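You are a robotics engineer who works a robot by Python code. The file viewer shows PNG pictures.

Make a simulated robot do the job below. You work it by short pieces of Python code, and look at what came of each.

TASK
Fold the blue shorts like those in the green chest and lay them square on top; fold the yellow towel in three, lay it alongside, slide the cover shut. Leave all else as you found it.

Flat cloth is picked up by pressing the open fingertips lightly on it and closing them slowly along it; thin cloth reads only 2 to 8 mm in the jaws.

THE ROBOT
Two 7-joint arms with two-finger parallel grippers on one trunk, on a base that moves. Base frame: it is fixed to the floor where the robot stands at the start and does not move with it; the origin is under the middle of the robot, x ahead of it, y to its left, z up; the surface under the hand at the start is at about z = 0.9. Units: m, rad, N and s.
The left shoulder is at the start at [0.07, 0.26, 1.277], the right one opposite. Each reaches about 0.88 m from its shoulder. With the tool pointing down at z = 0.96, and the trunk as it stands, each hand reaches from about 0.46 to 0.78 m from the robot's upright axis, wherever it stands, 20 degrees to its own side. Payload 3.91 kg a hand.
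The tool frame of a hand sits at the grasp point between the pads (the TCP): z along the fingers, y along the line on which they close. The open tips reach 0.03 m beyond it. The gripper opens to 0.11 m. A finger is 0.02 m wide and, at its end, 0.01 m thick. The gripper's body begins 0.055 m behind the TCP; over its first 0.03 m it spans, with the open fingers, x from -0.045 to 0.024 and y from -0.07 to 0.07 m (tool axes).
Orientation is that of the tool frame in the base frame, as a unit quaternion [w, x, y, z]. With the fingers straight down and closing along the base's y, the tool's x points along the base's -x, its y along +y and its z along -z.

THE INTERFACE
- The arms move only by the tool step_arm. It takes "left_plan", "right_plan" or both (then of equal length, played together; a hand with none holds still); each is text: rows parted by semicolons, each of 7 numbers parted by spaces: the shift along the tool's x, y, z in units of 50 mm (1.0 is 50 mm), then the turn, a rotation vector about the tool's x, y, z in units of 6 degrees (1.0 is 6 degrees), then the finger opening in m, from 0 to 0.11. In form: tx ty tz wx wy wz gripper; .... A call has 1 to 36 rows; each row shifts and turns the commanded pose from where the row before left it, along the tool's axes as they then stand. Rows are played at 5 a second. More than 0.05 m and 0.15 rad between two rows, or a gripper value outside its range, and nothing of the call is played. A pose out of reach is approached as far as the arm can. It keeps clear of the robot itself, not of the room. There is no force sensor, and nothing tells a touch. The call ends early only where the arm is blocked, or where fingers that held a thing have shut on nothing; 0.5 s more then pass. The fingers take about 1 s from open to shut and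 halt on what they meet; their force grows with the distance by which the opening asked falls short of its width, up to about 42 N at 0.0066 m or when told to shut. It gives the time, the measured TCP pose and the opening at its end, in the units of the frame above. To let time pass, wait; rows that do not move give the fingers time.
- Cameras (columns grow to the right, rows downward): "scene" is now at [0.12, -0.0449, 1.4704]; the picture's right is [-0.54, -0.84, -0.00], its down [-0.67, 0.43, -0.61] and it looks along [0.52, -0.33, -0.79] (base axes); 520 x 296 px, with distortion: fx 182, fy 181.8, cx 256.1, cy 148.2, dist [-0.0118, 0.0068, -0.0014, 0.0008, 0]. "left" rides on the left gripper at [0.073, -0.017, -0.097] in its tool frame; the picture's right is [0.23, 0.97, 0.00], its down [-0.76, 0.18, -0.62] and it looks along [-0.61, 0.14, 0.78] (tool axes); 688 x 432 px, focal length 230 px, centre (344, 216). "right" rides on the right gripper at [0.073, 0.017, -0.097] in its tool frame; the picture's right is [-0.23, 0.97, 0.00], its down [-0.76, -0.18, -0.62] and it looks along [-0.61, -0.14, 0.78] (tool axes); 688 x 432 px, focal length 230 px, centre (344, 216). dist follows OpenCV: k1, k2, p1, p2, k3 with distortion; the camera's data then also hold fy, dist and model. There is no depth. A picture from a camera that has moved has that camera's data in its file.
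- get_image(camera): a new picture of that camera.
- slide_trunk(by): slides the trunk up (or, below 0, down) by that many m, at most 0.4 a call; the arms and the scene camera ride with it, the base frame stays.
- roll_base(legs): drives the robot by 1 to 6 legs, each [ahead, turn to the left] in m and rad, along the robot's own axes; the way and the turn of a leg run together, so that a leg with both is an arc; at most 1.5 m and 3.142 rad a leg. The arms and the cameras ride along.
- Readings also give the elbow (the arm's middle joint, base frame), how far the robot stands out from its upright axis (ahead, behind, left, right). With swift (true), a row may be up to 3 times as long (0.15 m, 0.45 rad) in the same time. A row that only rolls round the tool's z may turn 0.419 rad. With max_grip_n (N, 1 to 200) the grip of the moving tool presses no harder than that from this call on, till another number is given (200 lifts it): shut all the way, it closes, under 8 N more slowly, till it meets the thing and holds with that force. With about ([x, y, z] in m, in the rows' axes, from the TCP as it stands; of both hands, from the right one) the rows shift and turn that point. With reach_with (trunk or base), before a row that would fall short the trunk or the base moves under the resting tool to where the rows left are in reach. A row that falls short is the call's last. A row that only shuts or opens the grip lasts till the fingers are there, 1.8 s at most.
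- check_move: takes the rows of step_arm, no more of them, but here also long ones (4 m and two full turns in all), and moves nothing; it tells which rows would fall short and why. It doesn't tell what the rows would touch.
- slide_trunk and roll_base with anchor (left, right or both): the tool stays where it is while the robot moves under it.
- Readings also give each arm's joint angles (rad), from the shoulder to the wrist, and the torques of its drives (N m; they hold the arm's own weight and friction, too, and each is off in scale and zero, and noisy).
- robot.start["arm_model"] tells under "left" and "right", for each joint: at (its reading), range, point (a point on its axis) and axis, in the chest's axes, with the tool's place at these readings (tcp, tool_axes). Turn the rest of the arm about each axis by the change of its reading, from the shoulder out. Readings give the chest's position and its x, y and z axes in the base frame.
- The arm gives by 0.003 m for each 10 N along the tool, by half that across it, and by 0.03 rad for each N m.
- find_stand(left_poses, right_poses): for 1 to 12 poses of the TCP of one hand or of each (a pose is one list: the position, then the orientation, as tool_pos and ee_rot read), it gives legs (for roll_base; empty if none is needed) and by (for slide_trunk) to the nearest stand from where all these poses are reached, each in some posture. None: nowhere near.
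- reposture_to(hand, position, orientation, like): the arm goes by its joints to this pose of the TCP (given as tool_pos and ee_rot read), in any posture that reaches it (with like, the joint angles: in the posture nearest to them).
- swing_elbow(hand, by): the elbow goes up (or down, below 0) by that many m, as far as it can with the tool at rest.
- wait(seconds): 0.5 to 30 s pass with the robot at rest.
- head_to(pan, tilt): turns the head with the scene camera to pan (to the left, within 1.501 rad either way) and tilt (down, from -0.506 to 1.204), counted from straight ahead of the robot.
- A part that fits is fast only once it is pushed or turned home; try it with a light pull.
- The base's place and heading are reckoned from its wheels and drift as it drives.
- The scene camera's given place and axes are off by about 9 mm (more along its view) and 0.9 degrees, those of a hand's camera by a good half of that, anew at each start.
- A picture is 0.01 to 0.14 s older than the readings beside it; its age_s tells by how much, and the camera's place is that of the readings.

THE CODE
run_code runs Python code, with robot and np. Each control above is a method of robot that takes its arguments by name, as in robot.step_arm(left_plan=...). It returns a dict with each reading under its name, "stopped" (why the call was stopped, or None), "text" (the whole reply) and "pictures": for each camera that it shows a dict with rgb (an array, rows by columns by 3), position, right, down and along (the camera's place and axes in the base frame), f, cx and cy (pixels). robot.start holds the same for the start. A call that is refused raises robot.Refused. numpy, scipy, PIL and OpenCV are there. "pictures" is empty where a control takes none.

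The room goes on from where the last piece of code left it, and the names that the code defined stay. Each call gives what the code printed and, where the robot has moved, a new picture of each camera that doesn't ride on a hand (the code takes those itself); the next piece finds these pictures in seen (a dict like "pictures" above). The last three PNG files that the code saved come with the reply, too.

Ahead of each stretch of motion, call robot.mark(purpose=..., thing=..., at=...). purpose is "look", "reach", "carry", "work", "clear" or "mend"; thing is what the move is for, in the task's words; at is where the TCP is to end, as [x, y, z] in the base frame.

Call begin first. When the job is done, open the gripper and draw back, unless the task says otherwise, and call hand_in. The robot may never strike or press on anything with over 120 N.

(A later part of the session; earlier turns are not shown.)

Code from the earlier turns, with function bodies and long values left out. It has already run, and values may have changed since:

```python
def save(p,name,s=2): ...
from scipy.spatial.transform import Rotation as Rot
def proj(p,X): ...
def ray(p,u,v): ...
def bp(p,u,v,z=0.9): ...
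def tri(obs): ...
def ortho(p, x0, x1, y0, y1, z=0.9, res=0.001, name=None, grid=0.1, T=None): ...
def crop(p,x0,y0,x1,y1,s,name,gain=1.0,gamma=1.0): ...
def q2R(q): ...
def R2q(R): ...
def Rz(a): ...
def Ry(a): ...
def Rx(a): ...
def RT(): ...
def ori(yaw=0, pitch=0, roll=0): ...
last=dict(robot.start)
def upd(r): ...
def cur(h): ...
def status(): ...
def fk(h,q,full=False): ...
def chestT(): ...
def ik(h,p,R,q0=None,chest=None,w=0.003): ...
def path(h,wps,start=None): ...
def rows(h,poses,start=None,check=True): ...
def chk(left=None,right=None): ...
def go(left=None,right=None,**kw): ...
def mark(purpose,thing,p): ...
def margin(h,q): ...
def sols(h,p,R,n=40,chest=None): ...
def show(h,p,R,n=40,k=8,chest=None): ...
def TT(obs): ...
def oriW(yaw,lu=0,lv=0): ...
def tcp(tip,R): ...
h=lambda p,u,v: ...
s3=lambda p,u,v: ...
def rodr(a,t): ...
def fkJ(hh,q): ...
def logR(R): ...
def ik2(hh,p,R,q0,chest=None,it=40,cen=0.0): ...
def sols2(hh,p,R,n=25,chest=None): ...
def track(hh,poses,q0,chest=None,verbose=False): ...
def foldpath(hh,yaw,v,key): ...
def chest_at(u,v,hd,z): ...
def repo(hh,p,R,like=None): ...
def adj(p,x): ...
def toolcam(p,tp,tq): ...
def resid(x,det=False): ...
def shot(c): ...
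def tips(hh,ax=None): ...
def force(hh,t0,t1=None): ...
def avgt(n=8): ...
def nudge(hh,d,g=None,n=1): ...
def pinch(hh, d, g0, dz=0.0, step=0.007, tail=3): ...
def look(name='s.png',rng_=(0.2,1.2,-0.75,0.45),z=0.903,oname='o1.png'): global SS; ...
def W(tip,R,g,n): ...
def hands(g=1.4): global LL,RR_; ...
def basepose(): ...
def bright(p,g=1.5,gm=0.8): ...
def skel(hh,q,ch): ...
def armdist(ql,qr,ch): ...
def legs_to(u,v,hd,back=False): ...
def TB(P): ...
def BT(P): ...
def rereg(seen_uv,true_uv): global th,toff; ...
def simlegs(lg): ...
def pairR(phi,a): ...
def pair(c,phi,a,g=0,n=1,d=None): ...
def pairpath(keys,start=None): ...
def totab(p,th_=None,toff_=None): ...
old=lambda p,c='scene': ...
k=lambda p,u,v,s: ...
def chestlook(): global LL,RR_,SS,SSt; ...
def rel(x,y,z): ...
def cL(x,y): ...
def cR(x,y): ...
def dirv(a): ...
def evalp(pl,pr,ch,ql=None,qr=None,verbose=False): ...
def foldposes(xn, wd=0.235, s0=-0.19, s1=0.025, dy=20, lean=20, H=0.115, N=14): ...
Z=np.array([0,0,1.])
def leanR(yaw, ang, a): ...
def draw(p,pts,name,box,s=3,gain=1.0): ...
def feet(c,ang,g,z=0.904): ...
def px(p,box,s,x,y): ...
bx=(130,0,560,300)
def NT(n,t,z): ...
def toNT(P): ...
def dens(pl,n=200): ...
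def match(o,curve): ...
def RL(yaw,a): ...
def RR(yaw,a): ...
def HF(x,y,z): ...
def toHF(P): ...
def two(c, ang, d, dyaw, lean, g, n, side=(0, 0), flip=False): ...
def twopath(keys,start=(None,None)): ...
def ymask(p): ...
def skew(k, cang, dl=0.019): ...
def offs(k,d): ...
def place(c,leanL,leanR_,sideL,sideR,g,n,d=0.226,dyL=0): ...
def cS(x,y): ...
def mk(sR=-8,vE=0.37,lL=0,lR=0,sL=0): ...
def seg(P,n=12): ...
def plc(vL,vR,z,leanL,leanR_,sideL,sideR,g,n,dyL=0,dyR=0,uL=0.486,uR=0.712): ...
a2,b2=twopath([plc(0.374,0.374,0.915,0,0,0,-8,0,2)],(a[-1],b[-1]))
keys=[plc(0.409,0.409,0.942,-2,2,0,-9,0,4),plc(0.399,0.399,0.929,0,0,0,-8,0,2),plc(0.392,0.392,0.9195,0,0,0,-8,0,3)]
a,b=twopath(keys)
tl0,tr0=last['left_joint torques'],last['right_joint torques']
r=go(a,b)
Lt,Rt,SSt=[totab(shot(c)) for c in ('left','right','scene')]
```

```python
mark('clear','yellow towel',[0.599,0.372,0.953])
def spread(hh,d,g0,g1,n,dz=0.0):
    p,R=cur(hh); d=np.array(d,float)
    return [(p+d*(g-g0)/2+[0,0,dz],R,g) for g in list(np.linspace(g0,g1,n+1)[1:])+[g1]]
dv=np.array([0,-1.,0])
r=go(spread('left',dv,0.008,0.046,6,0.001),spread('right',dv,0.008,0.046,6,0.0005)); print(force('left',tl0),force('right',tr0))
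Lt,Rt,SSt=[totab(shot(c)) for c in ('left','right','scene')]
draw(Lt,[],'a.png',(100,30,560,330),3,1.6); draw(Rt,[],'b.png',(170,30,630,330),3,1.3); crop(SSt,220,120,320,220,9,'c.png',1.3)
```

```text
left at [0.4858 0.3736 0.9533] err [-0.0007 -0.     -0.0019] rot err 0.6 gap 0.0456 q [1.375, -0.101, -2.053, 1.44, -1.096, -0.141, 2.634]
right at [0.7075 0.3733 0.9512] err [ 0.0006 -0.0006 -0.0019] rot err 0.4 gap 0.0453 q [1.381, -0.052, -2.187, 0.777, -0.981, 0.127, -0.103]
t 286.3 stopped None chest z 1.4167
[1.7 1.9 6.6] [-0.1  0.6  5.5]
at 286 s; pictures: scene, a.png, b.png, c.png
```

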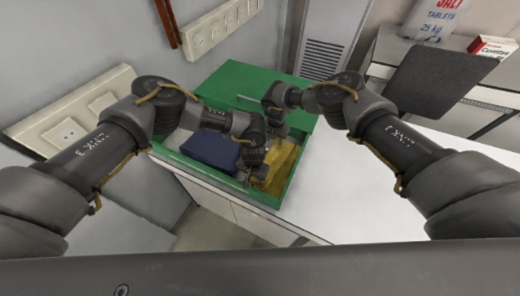

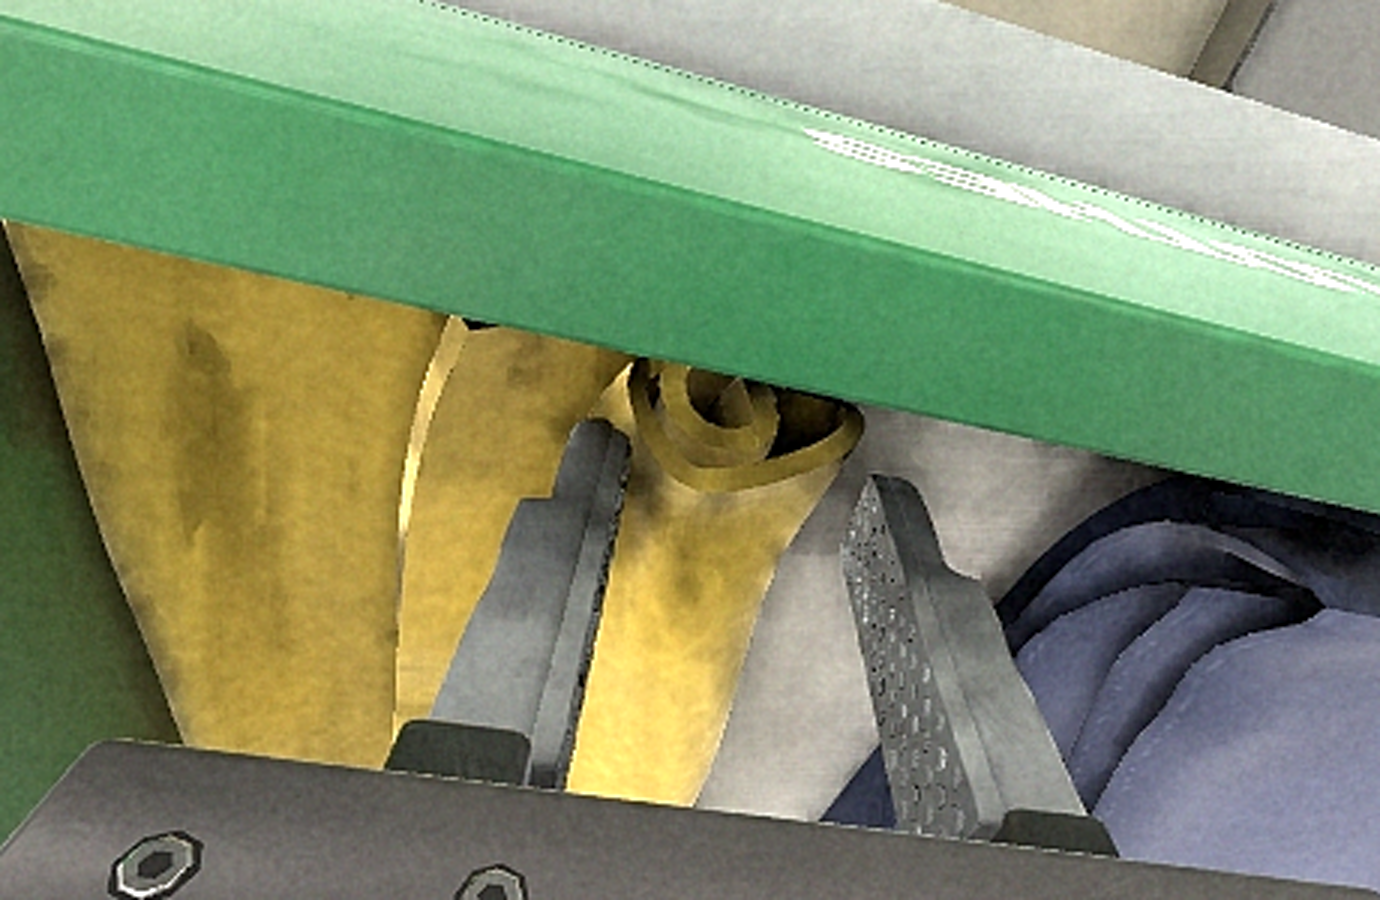

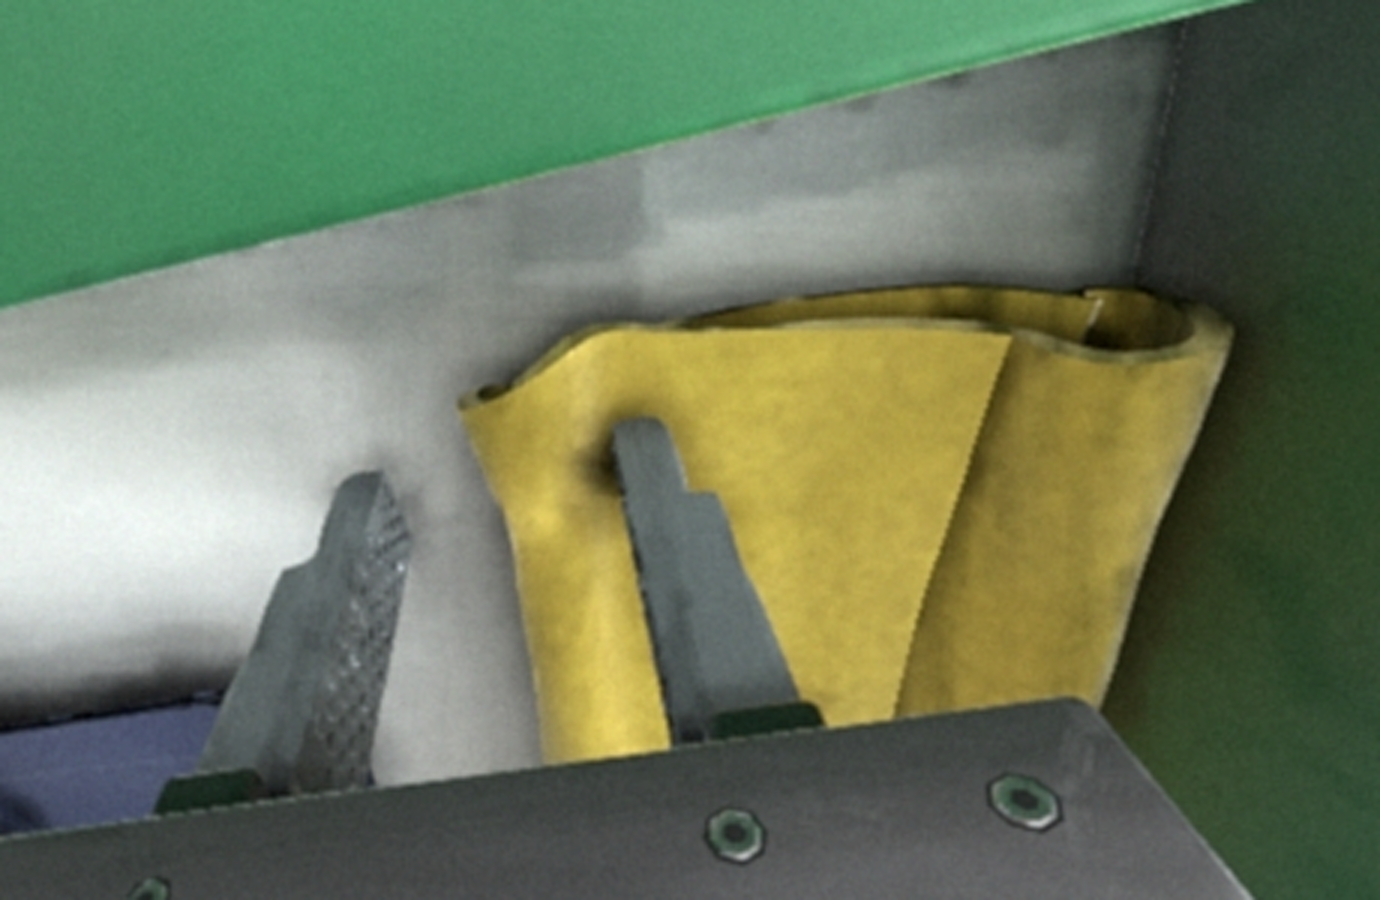

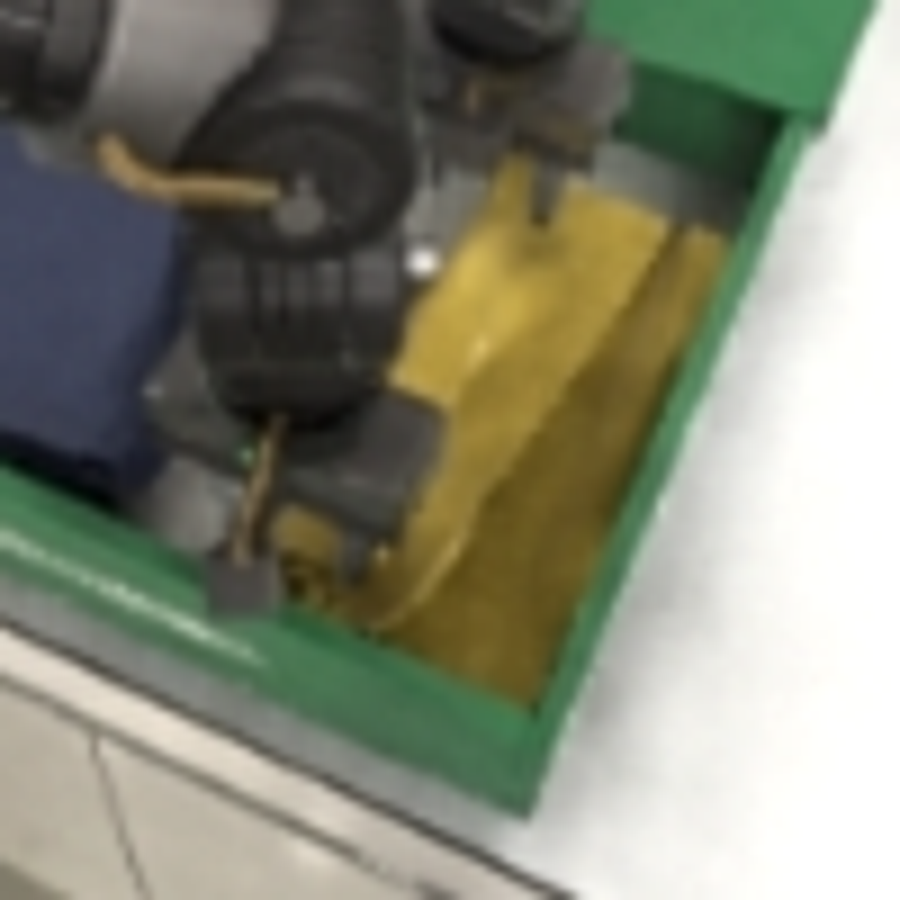

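```python
mark('mend','yellow towel',[0.599,0.385,1.02])
def mv(hh,steps):
    p,R=cur(hh); return path(hh,[(p+np.array(d),R,g,n) for d,g,n in steps])
PL=mv('left',[([0,0.022,0],0.045,4),([0,0.021,0.02],0.045,2),([0,0.0,0.075],0.045,4)])
PR=mv('right',[([0,0.022,0],0.045,4),([0,0.021,0.02],0.045,2),([0,0.0,0.075],0.045,4)])
r=chk(PL,PR)
if 'every row' in r['text']:
    r=go(PL,PR)
    Lt,Rt,SSt=[totab(shot(c)) for c in ('left','right','scene')]
    draw(Lt,[],'a.png',(130,30,560,300),3,1.6); draw(Rt,[],'b.png',(170,30,600,300),3,1.3); crop(SSt,220,120,320,220,9,'c.png',1.3)
```

```text
every row is in reach
left at [0.4858 0.3717 1.0265] err [-0.     -0.0019 -0.0018] rot err 0.2 gap 0.0456 q [1.52, -0.073, -1.958, 1.606, -1.197, -0.07, 2.754]
right at [0.7085 0.3733 1.0238] err [ 0.001   0.     -0.0024] rot err 0.1 gap 0.0456 q [1.529, 0.028, -2.089, 1.0, -1.098, 0.093, -0.035]
t 289.4 stopped None chest z 1.4134
at 289 s; pictures: scene, a.png, b.png, c.png
```

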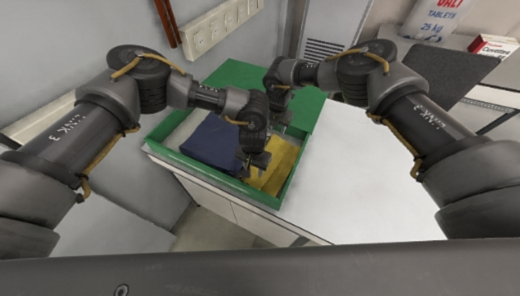

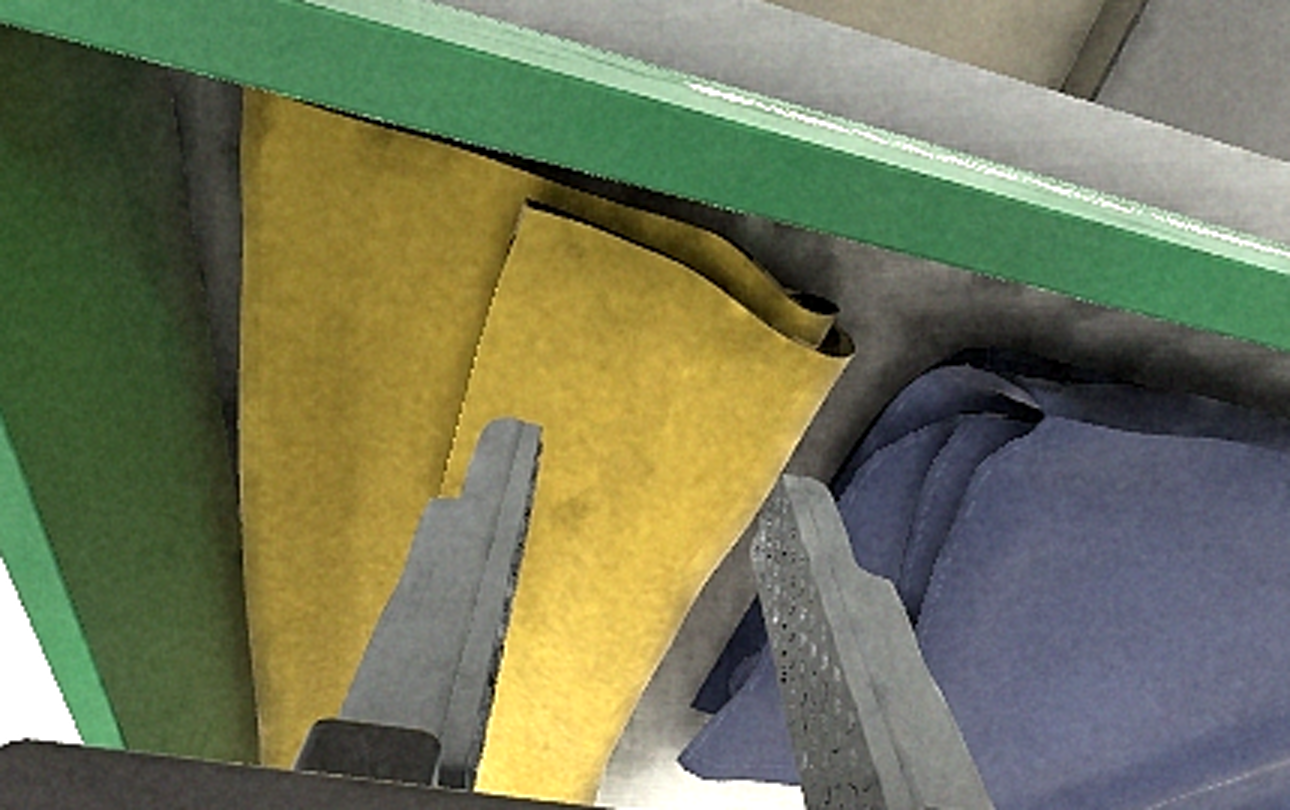

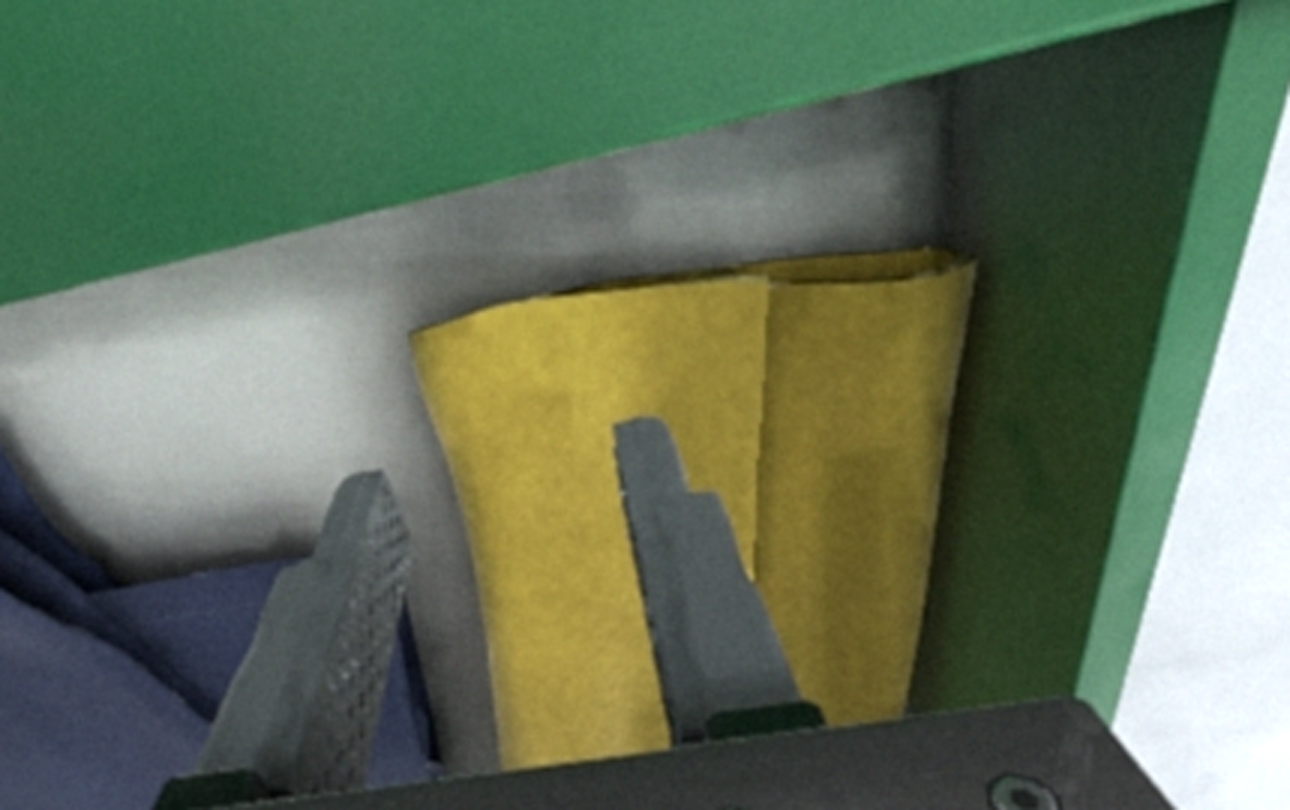

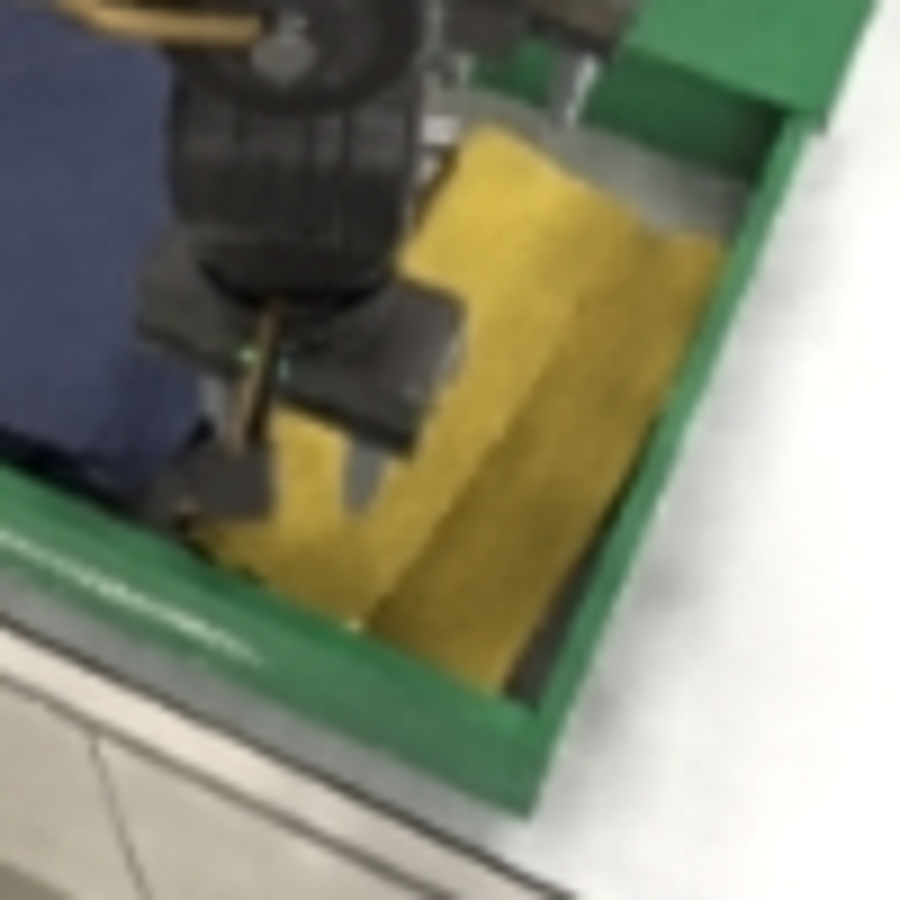

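```python
bL=(130,30); bR=(170,30)
def qL(x,y): return px(Lt,bL,3,x,y)
def qR(x,y): return px(Rt,bR,3,x,y)
def qS(x,y): return px(SSt,(220,120),9,x,y)
print('top corner near',tri([qL(527,207),qS(355,625)])[0].round(4),bp(*qL(527,207),0.923).round(4))
print('top corner far',bp(*qR(768,281),0.923).round(4))
print('fold1 near',[bp(*qL(*q),0.921).round(3) for q in [(243,95),(239,300),(238,480),(258,760)]])
print('fold1 far',[bp(*qR(*q),0.921).round(3) for q in [(975,262),(945,470),(910,705)]])
print('fold2 near',[bp(*qL(*q),0.923).round(3) for q in [(853,350),(790,460),(700,590),(620,740)]])
print('fold2 far',[bp(*qR(*q),0.921).round(3) for q in [(411,335),(455,480),(490,650),(498,760)]])
print('top edge',[bp(*qL(*q),0.923).round(3) for q in [(480,340),(442,490)]],[bp(*qR(*q),0.923).round(3) for q in [(762,420),(752,575)]])
print('floor line',[bp(*qL(*q),0.911).round(3) for q in [(178,110),(222,400)]],bp(*qR(945,100),0.911).round(3))
crop(Lt,350,90,430,165,14,'a.png',2.0); crop(Rt,280,95,520,165,5,'b.png',1.5)
```

```text
top corner near [0.4527 0.3335 0.943 ] [0.4548 0.3332 0.923 ]
top corner far [0.7283 0.3009 0.923 ]
fold1 near [array([0.447, 0.267, 0.921]), array([0.496, 0.26 , 0.921]), array([0.556, 0.253, 0.921]), array([0.713, 0.242, 0.921])]
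fold1 far [array([0.721, 0.247, 0.921]), array([0.66 , 0.25 , 0.921]), array([0.564, 0.256, 0.921])]
fold2 near [array([0.471, 0.427, 0.923]), array([0.508, 0.423, 0.923]), array([0.567, 0.41 , 0.923]), array([0.66 , 0.4  , 0.923])]
fold2 far [array([0.735, 0.4  , 0.921]), array([0.689, 0.4  , 0.921]), array([0.621, 0.406, 0.921]), array([0.565, 0.416, 0.921])]
top edge [array([0.491, 0.325, 0.923]), array([0.544, 0.317, 0.923])] [array([0.689, 0.304, 0.923]), array([0.635, 0.311, 0.923])]
floor line [array([0.455, 0.247, 0.911]), array([0.534, 0.246, 0.911])] [0.76  0.252 0.911]
at 289 s; pictures: a.png, b.png
```

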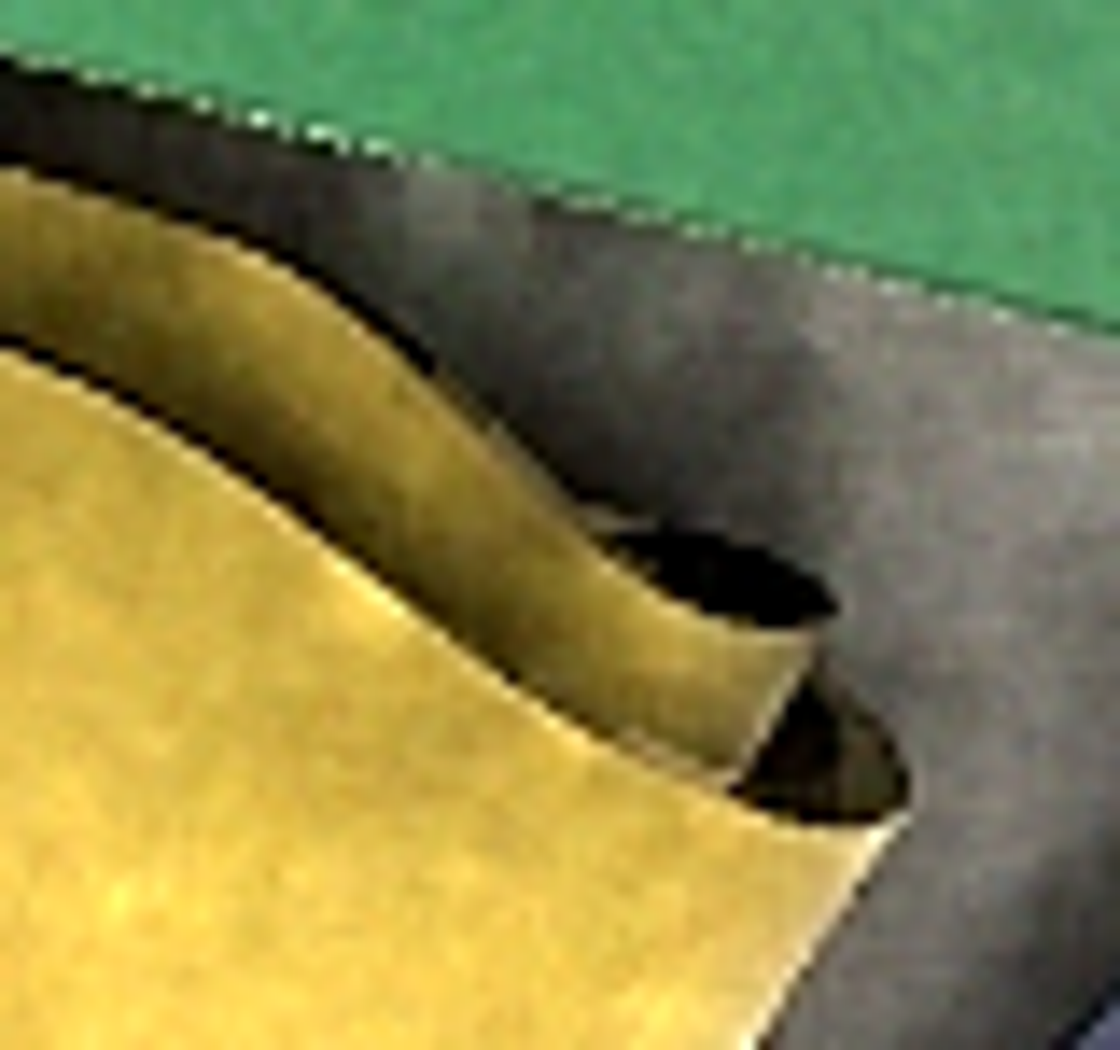

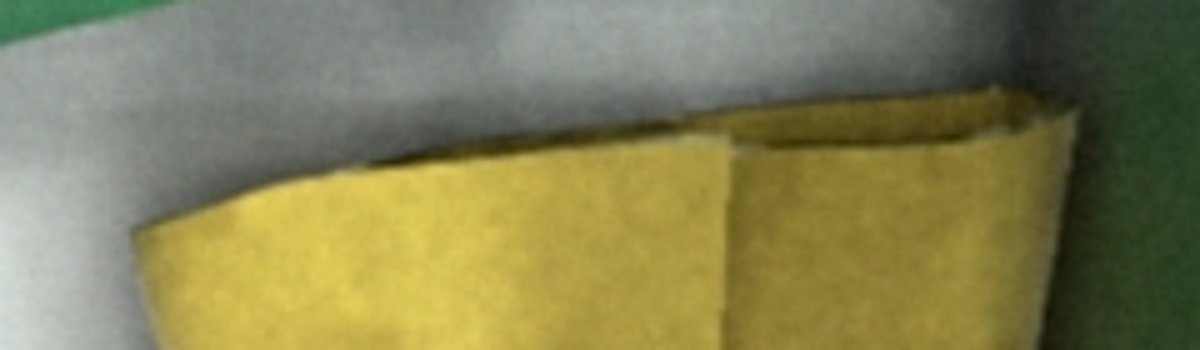

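```python
def handR(hh,lean,side=0):
    k=two([0,0,0],90,0,0,lean,0,1,side=(side,side)); return k[0 if hh=='left' else 1][1]
def fromInner(hh,pin,g,lean,side=0):
    # pin: centre of the inner (-v) fingertip
    R=handR(hh,lean,side); y=R[:,1]*np.sign(R[1,1]); tip=np.array(pin)+y*(g/2+0.005)
    return (tcp(tip,R),R,g)
pinL=np.array([0.486,0.305,0.9165]); pinR=np.array([0.702,0.282,0.9138])
g0=0.039
mark('mend','yellow towel',[0.594,0.318,0.948])
def up(w,dz,n): return (w[0]+[0,0,dz],w[1],w[2],n)
wl,wr=fromInner('left',pinL,g0,3.9),fromInner('right',pinR,g0,3.9)
PL=path('left',[up(wl,0.03,4),up(wl,0.012,2),up(wl,0,3)]); PR=path('right',[up(wr,0.03,4),up(wr,0.012,2),up(wr,0,3)])
r=chk(PL,PR)
if 'every row' in r['text']:
    tl0,tr0=last['left_joint torques'],last['right_joint torques']
    r=go(PL,PR); print(force('left',tl0),force('right',tr0))
    for hh in ('left','right'):
        p,R=cur(hh); print(hh,'tip',(p+0.03*R[:,2]).round(4),'tilt',np.degrees(np.arcsin(R[1,2])).round(2))
    Lt,Rt,SSt=[totab(shot(c)) for c in ('left','right','scene')]
    draw(Lt,[],'a.png',(200,80,560,300),4,1.8); draw(Rt,[],'b.png',(140,80,500,300),4,1.4); crop(SSt,220,120,320,220,9,'c.png',1.3)
```

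```text
every row is in reach
left at [0.4856 0.3277 0.9489] err [-0.0004  0.0003  0.0008] rot err 0.3 gap 0.0387 q [1.33, -0.232, -2.028, 1.351, -1.192, -0.173, 2.684]
right at [0.702  0.3044 0.9475] err [ 0.     -0.      0.0021] rot err 0.2 gap 0.03 q [1.396, 0.222, -2.089, 1.089, -0.927, 0.101, -0.127]
t 291.8 stopped None chest z 1.4161
[3.  1.3 0.8] [1.3 1.3 6.7]
left tip [0.4856 0.3297 0.919 ] tilt 3.75
right tip [0.702  0.3065 0.9176] tilt 4.12
at 292 s; pictures: scene, a.png, b.png, c.png
```

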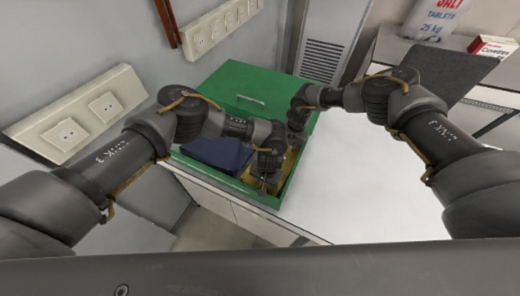

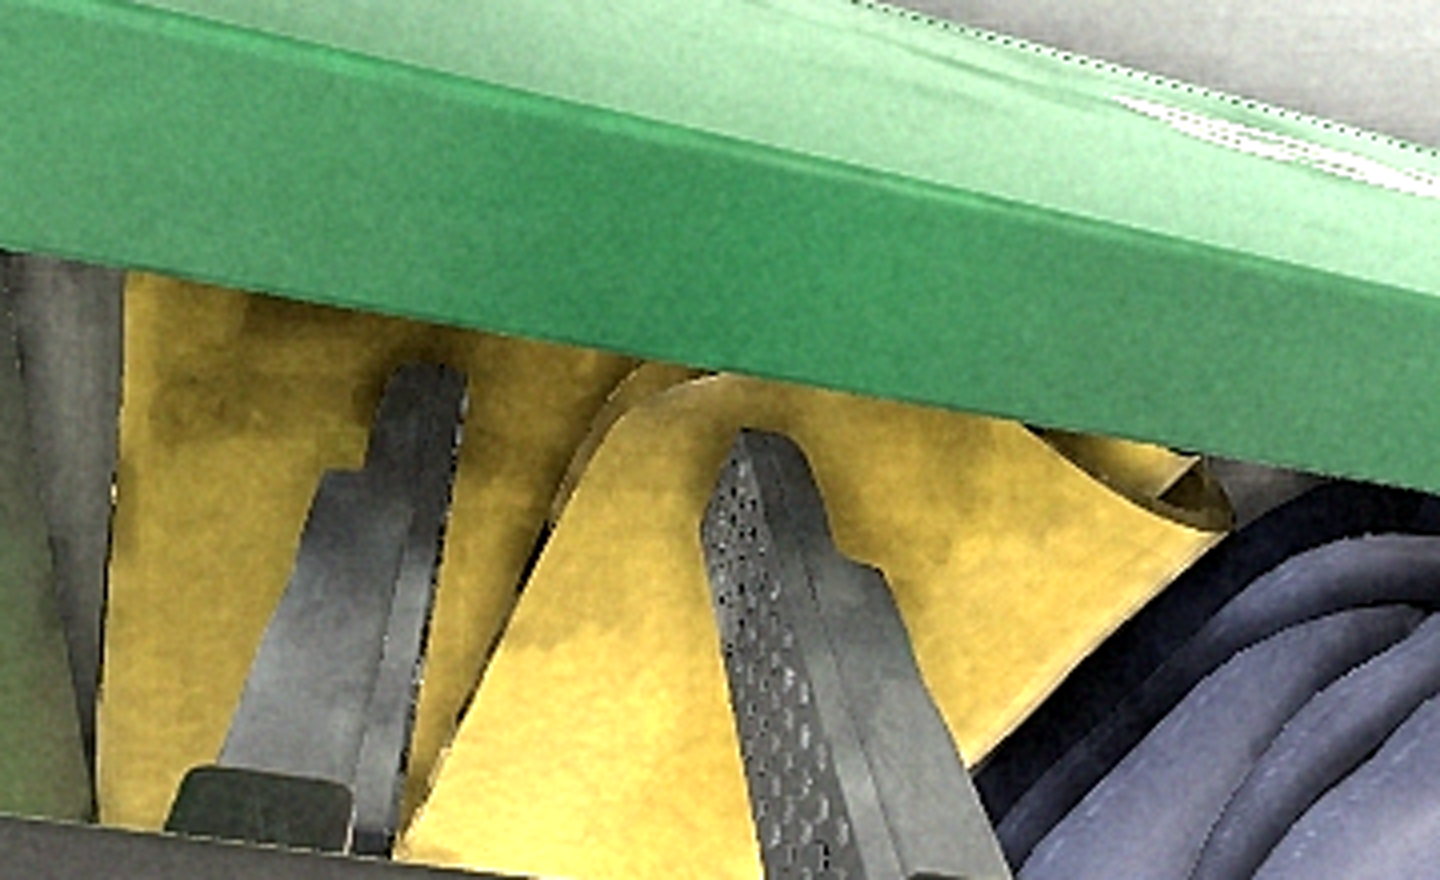

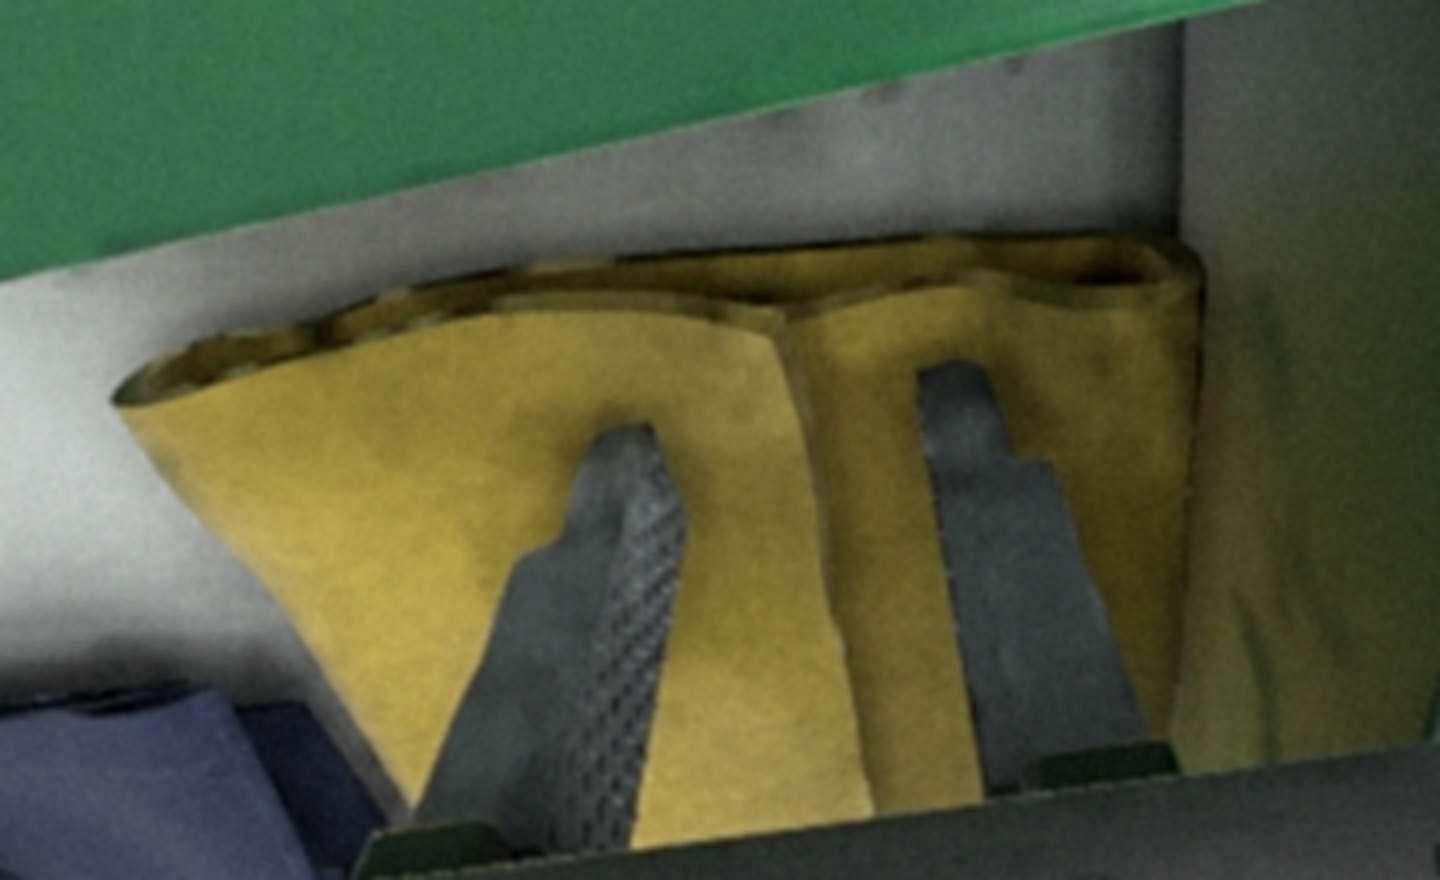

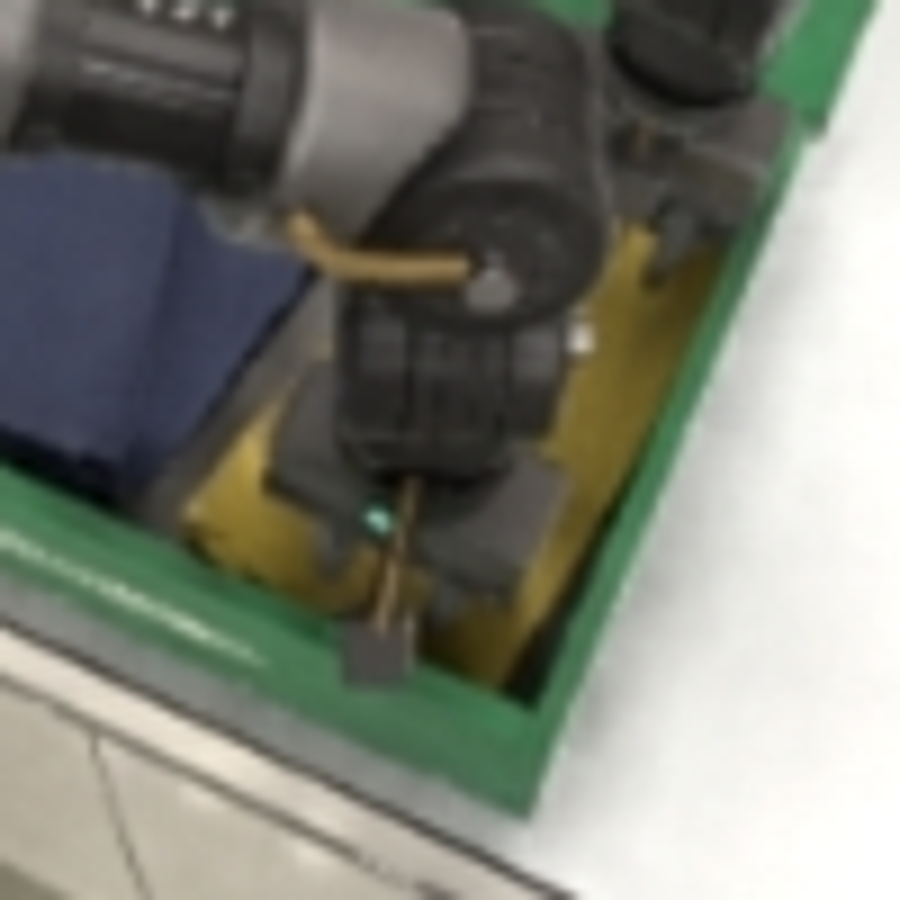

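```python
r=robot.get_image(camera='right'); print({k:r[k] for k in r if 'gap' in k or k=='t'}); print(r['text'][:600])
p,R=cur('right')
for g in (0.03,0.039):
    print(g,[((proj(Rt,p+0.03*R[:,2]+s*g/2*R[:,1]+0.01*R[:,0])-[140,80])*4).round() for s in (1,-1)])
```

```text
{}
taken
0.03 [array([877., 381.]), array([681., 421.])]
0.039 [array([907., 374.]), array([652., 427.])]
at 292 s; pictures: none, as the robot has not moved
```

```python
def pinchT(hh,g0,dz,gs=(0.039,0.0325,0.026,0.020,0.014,0.0,0.0),leans=(0,0.7,1.6,2.6,3.2,3.2,3.2)):
    p,R=cur(hh); y=R[:,1]*np.sign(R[1,1]); pin=p+0.03*R[:,2]-y*(g0/2+0.005)+[0,0,dz]; out=[]
    for g,dl_ in zip(gs,leans):
        Rn=Rot.from_rotvec(np.cross(-Z,[0,1,0])*np.radians(dl_)).as_matrix()@R; y=Rn[:,1]*np.sign(Rn[1,1])
        out.append((tcp(pin+y*(max(g,0.007)/2+0.005),Rn),Rn,g))
    return out
PL,PR=pinchT('left',0.039,-0.0022),pinchT('right',0.039,-0.0004)
r=chk(PL,PR)
if 'every row' in r['text']:
    r=go(PL,PR); print(force('left',tl0),force('right',tr0))
    Lt,Rt,SSt=[totab(shot(c)) for c in ('left','right','scene')]
    draw(Lt,[],'a.png',(200,80,560,300),4,1.8); draw(Rt,[],'b.png',(140,80,500,300),4,1.4); crop(SSt,220,120,320,220,9,'c.png',1.3)
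```

```text
every row is in reach
left at [0.4854 0.3108 0.9475] err [-0.0001  0.0008  0.0015] rot err 0.3 gap 0.0066 q [1.318, -0.316, -2.044, 1.286, -1.244, -0.18, 2.721]
right at [0.7009 0.2881 0.9482] err [-0.0011  0.0014  0.0019] rot err 0.3 gap 0.0078 q [1.395, 0.318, -2.065, 1.203, -0.869, 0.051, -0.134]
t 293.7 stopped None chest z 1.4161
[3.6 3.3 6.2] [1.1 2.2 9.7]
at 294 s; pictures: scene, a.png, b.png, c.png
```

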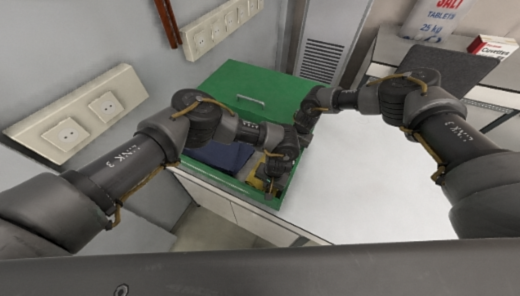

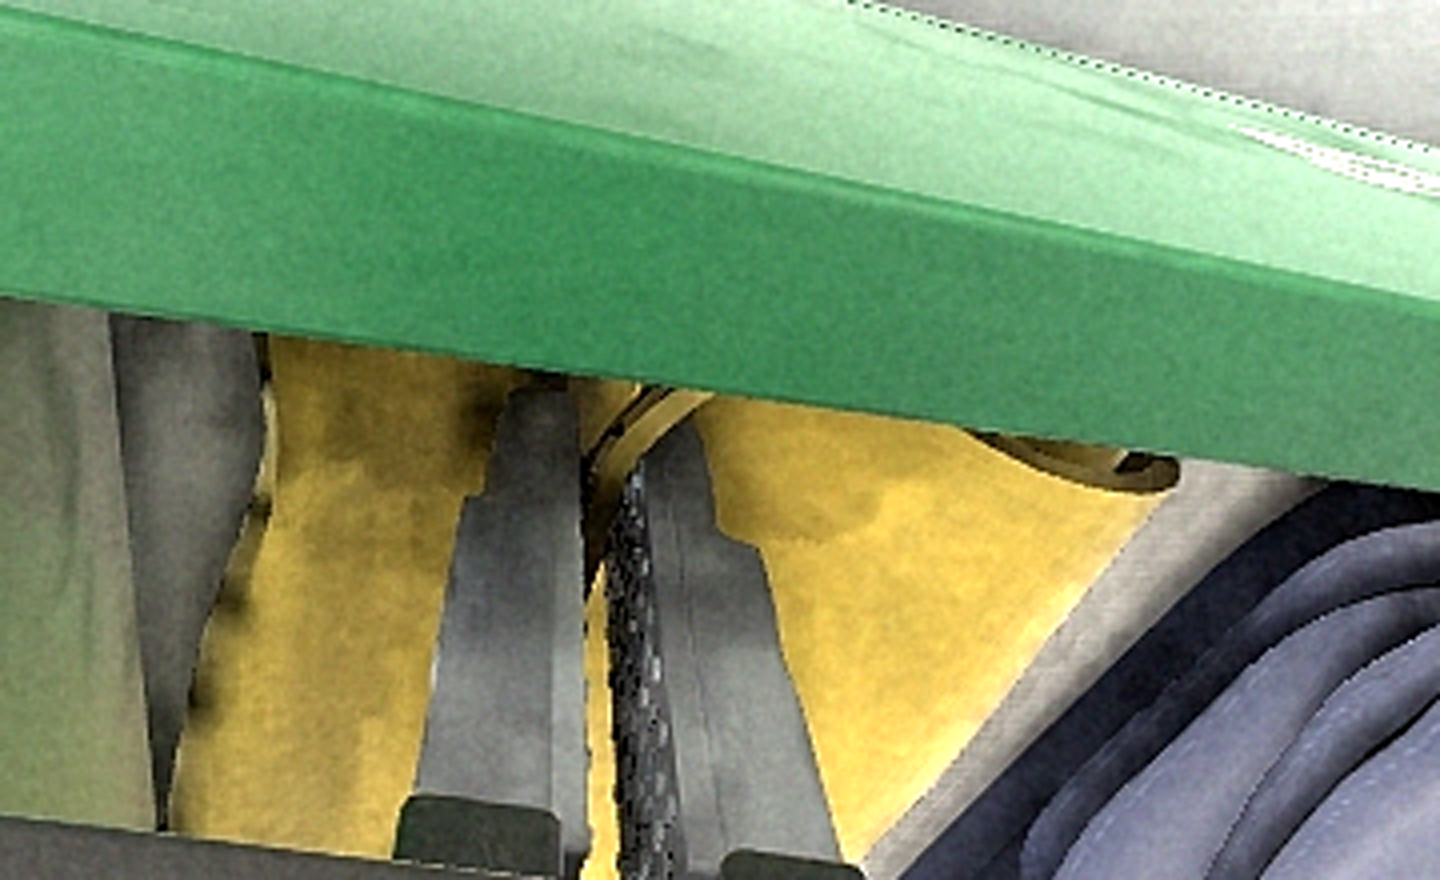

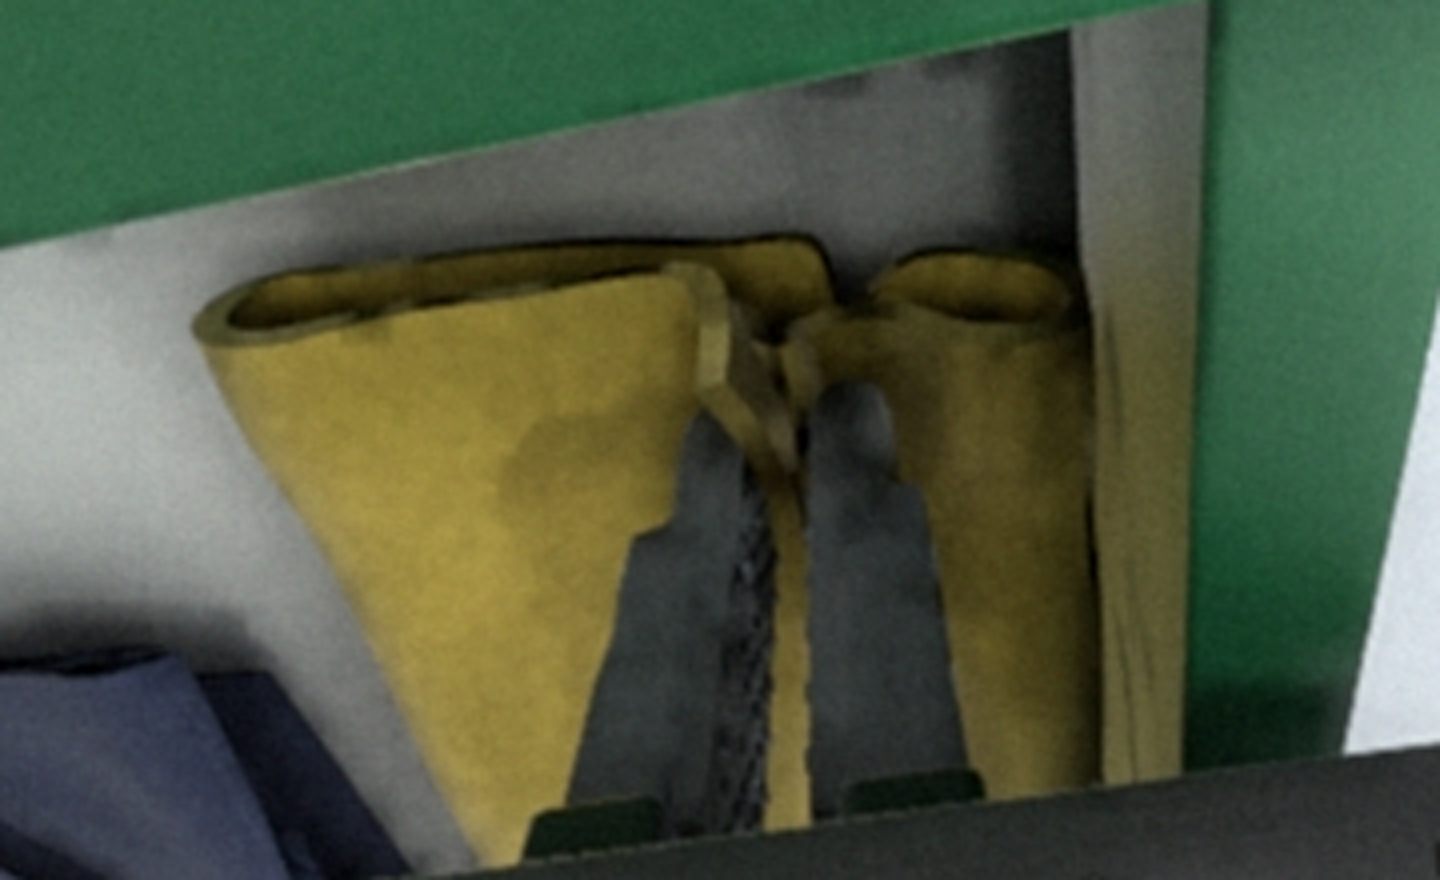

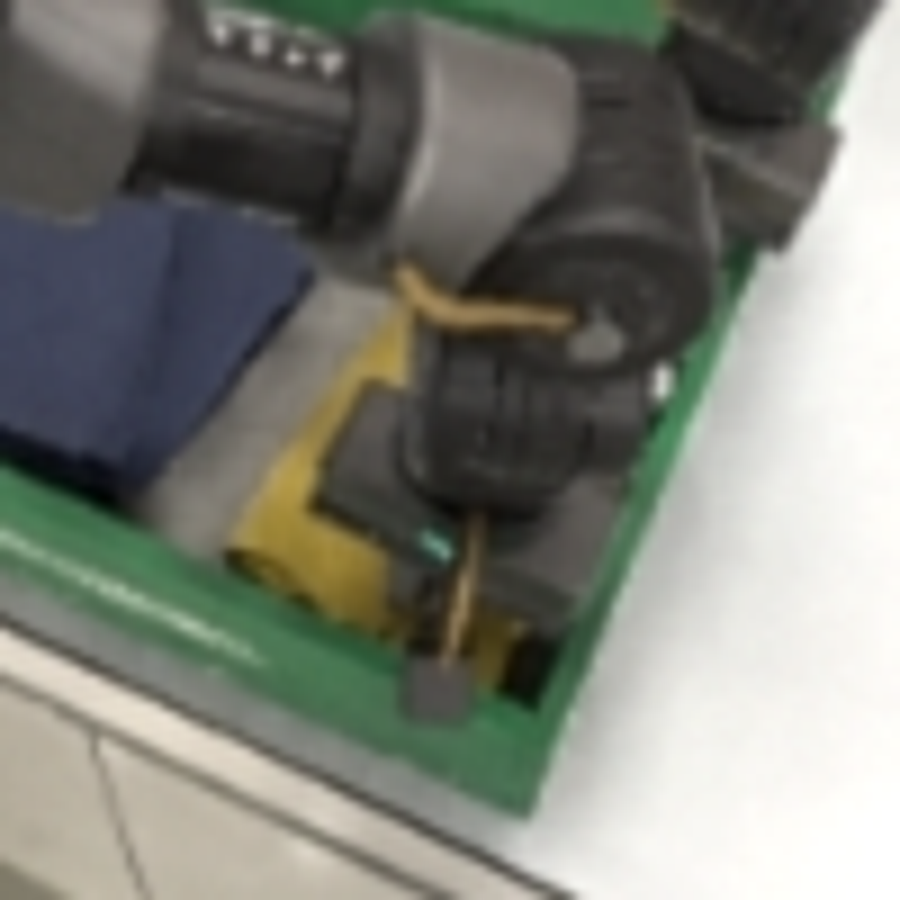

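```python
def plc(vL,vR,z,leanL,leanR_,sideL,sideR,g,n,dyL=0,dyR=0,uL=0.488,uR=0.705):
    return two([uL,vL,z],90,0,dyL,leanL,g,n,side=(sideL,0))[0],two([uR,vR,z],90,0,dyR,leanR_,g,n,side=(0,sideR))[1]
mark('mend','yellow towel',[0.596,0.355,1.11])
keys=[plc(0.33,0.315,0.96,2,4,0,0,0,3),plc(0.355,0.352,1.08,-4,2,0,0,0,6)]
a,b=twopath(keys); r=chk(a,b)
if 'every row' in r['text']:
    r=go(a,b)
    Lt,Rt,SSt=[totab(shot(c)) for c in ('left','right','scene')]
    draw(Lt,[],'a.png',(220,40,480,240),5,1.4); draw(Rt,[],'b.png',(210,40,470,240),5,1.4); crop(SSt,220,110,320,220,9,'c.png',1.3)
```

```text
every row is in reach
left at [0.4885 0.3567 1.1077] err [ 0.0005 -0.0004 -0.0022] rot err 0.3 gap 0.0066 q [1.634, -0.033, -1.824, 1.698, -1.248, 0.059, 2.805]
right at [0.7049 0.3506 1.1059] err [-0.0001 -0.0004 -0.0041] rot err 0.6 gap 0.0066 q [1.67, 0.145, -2.021, 1.141, -1.183, 0.267, -0.044]
t 296.0 stopped None chest z 1.4173
at 299 s; pictures: scene, a.png, b.png, c.png
```

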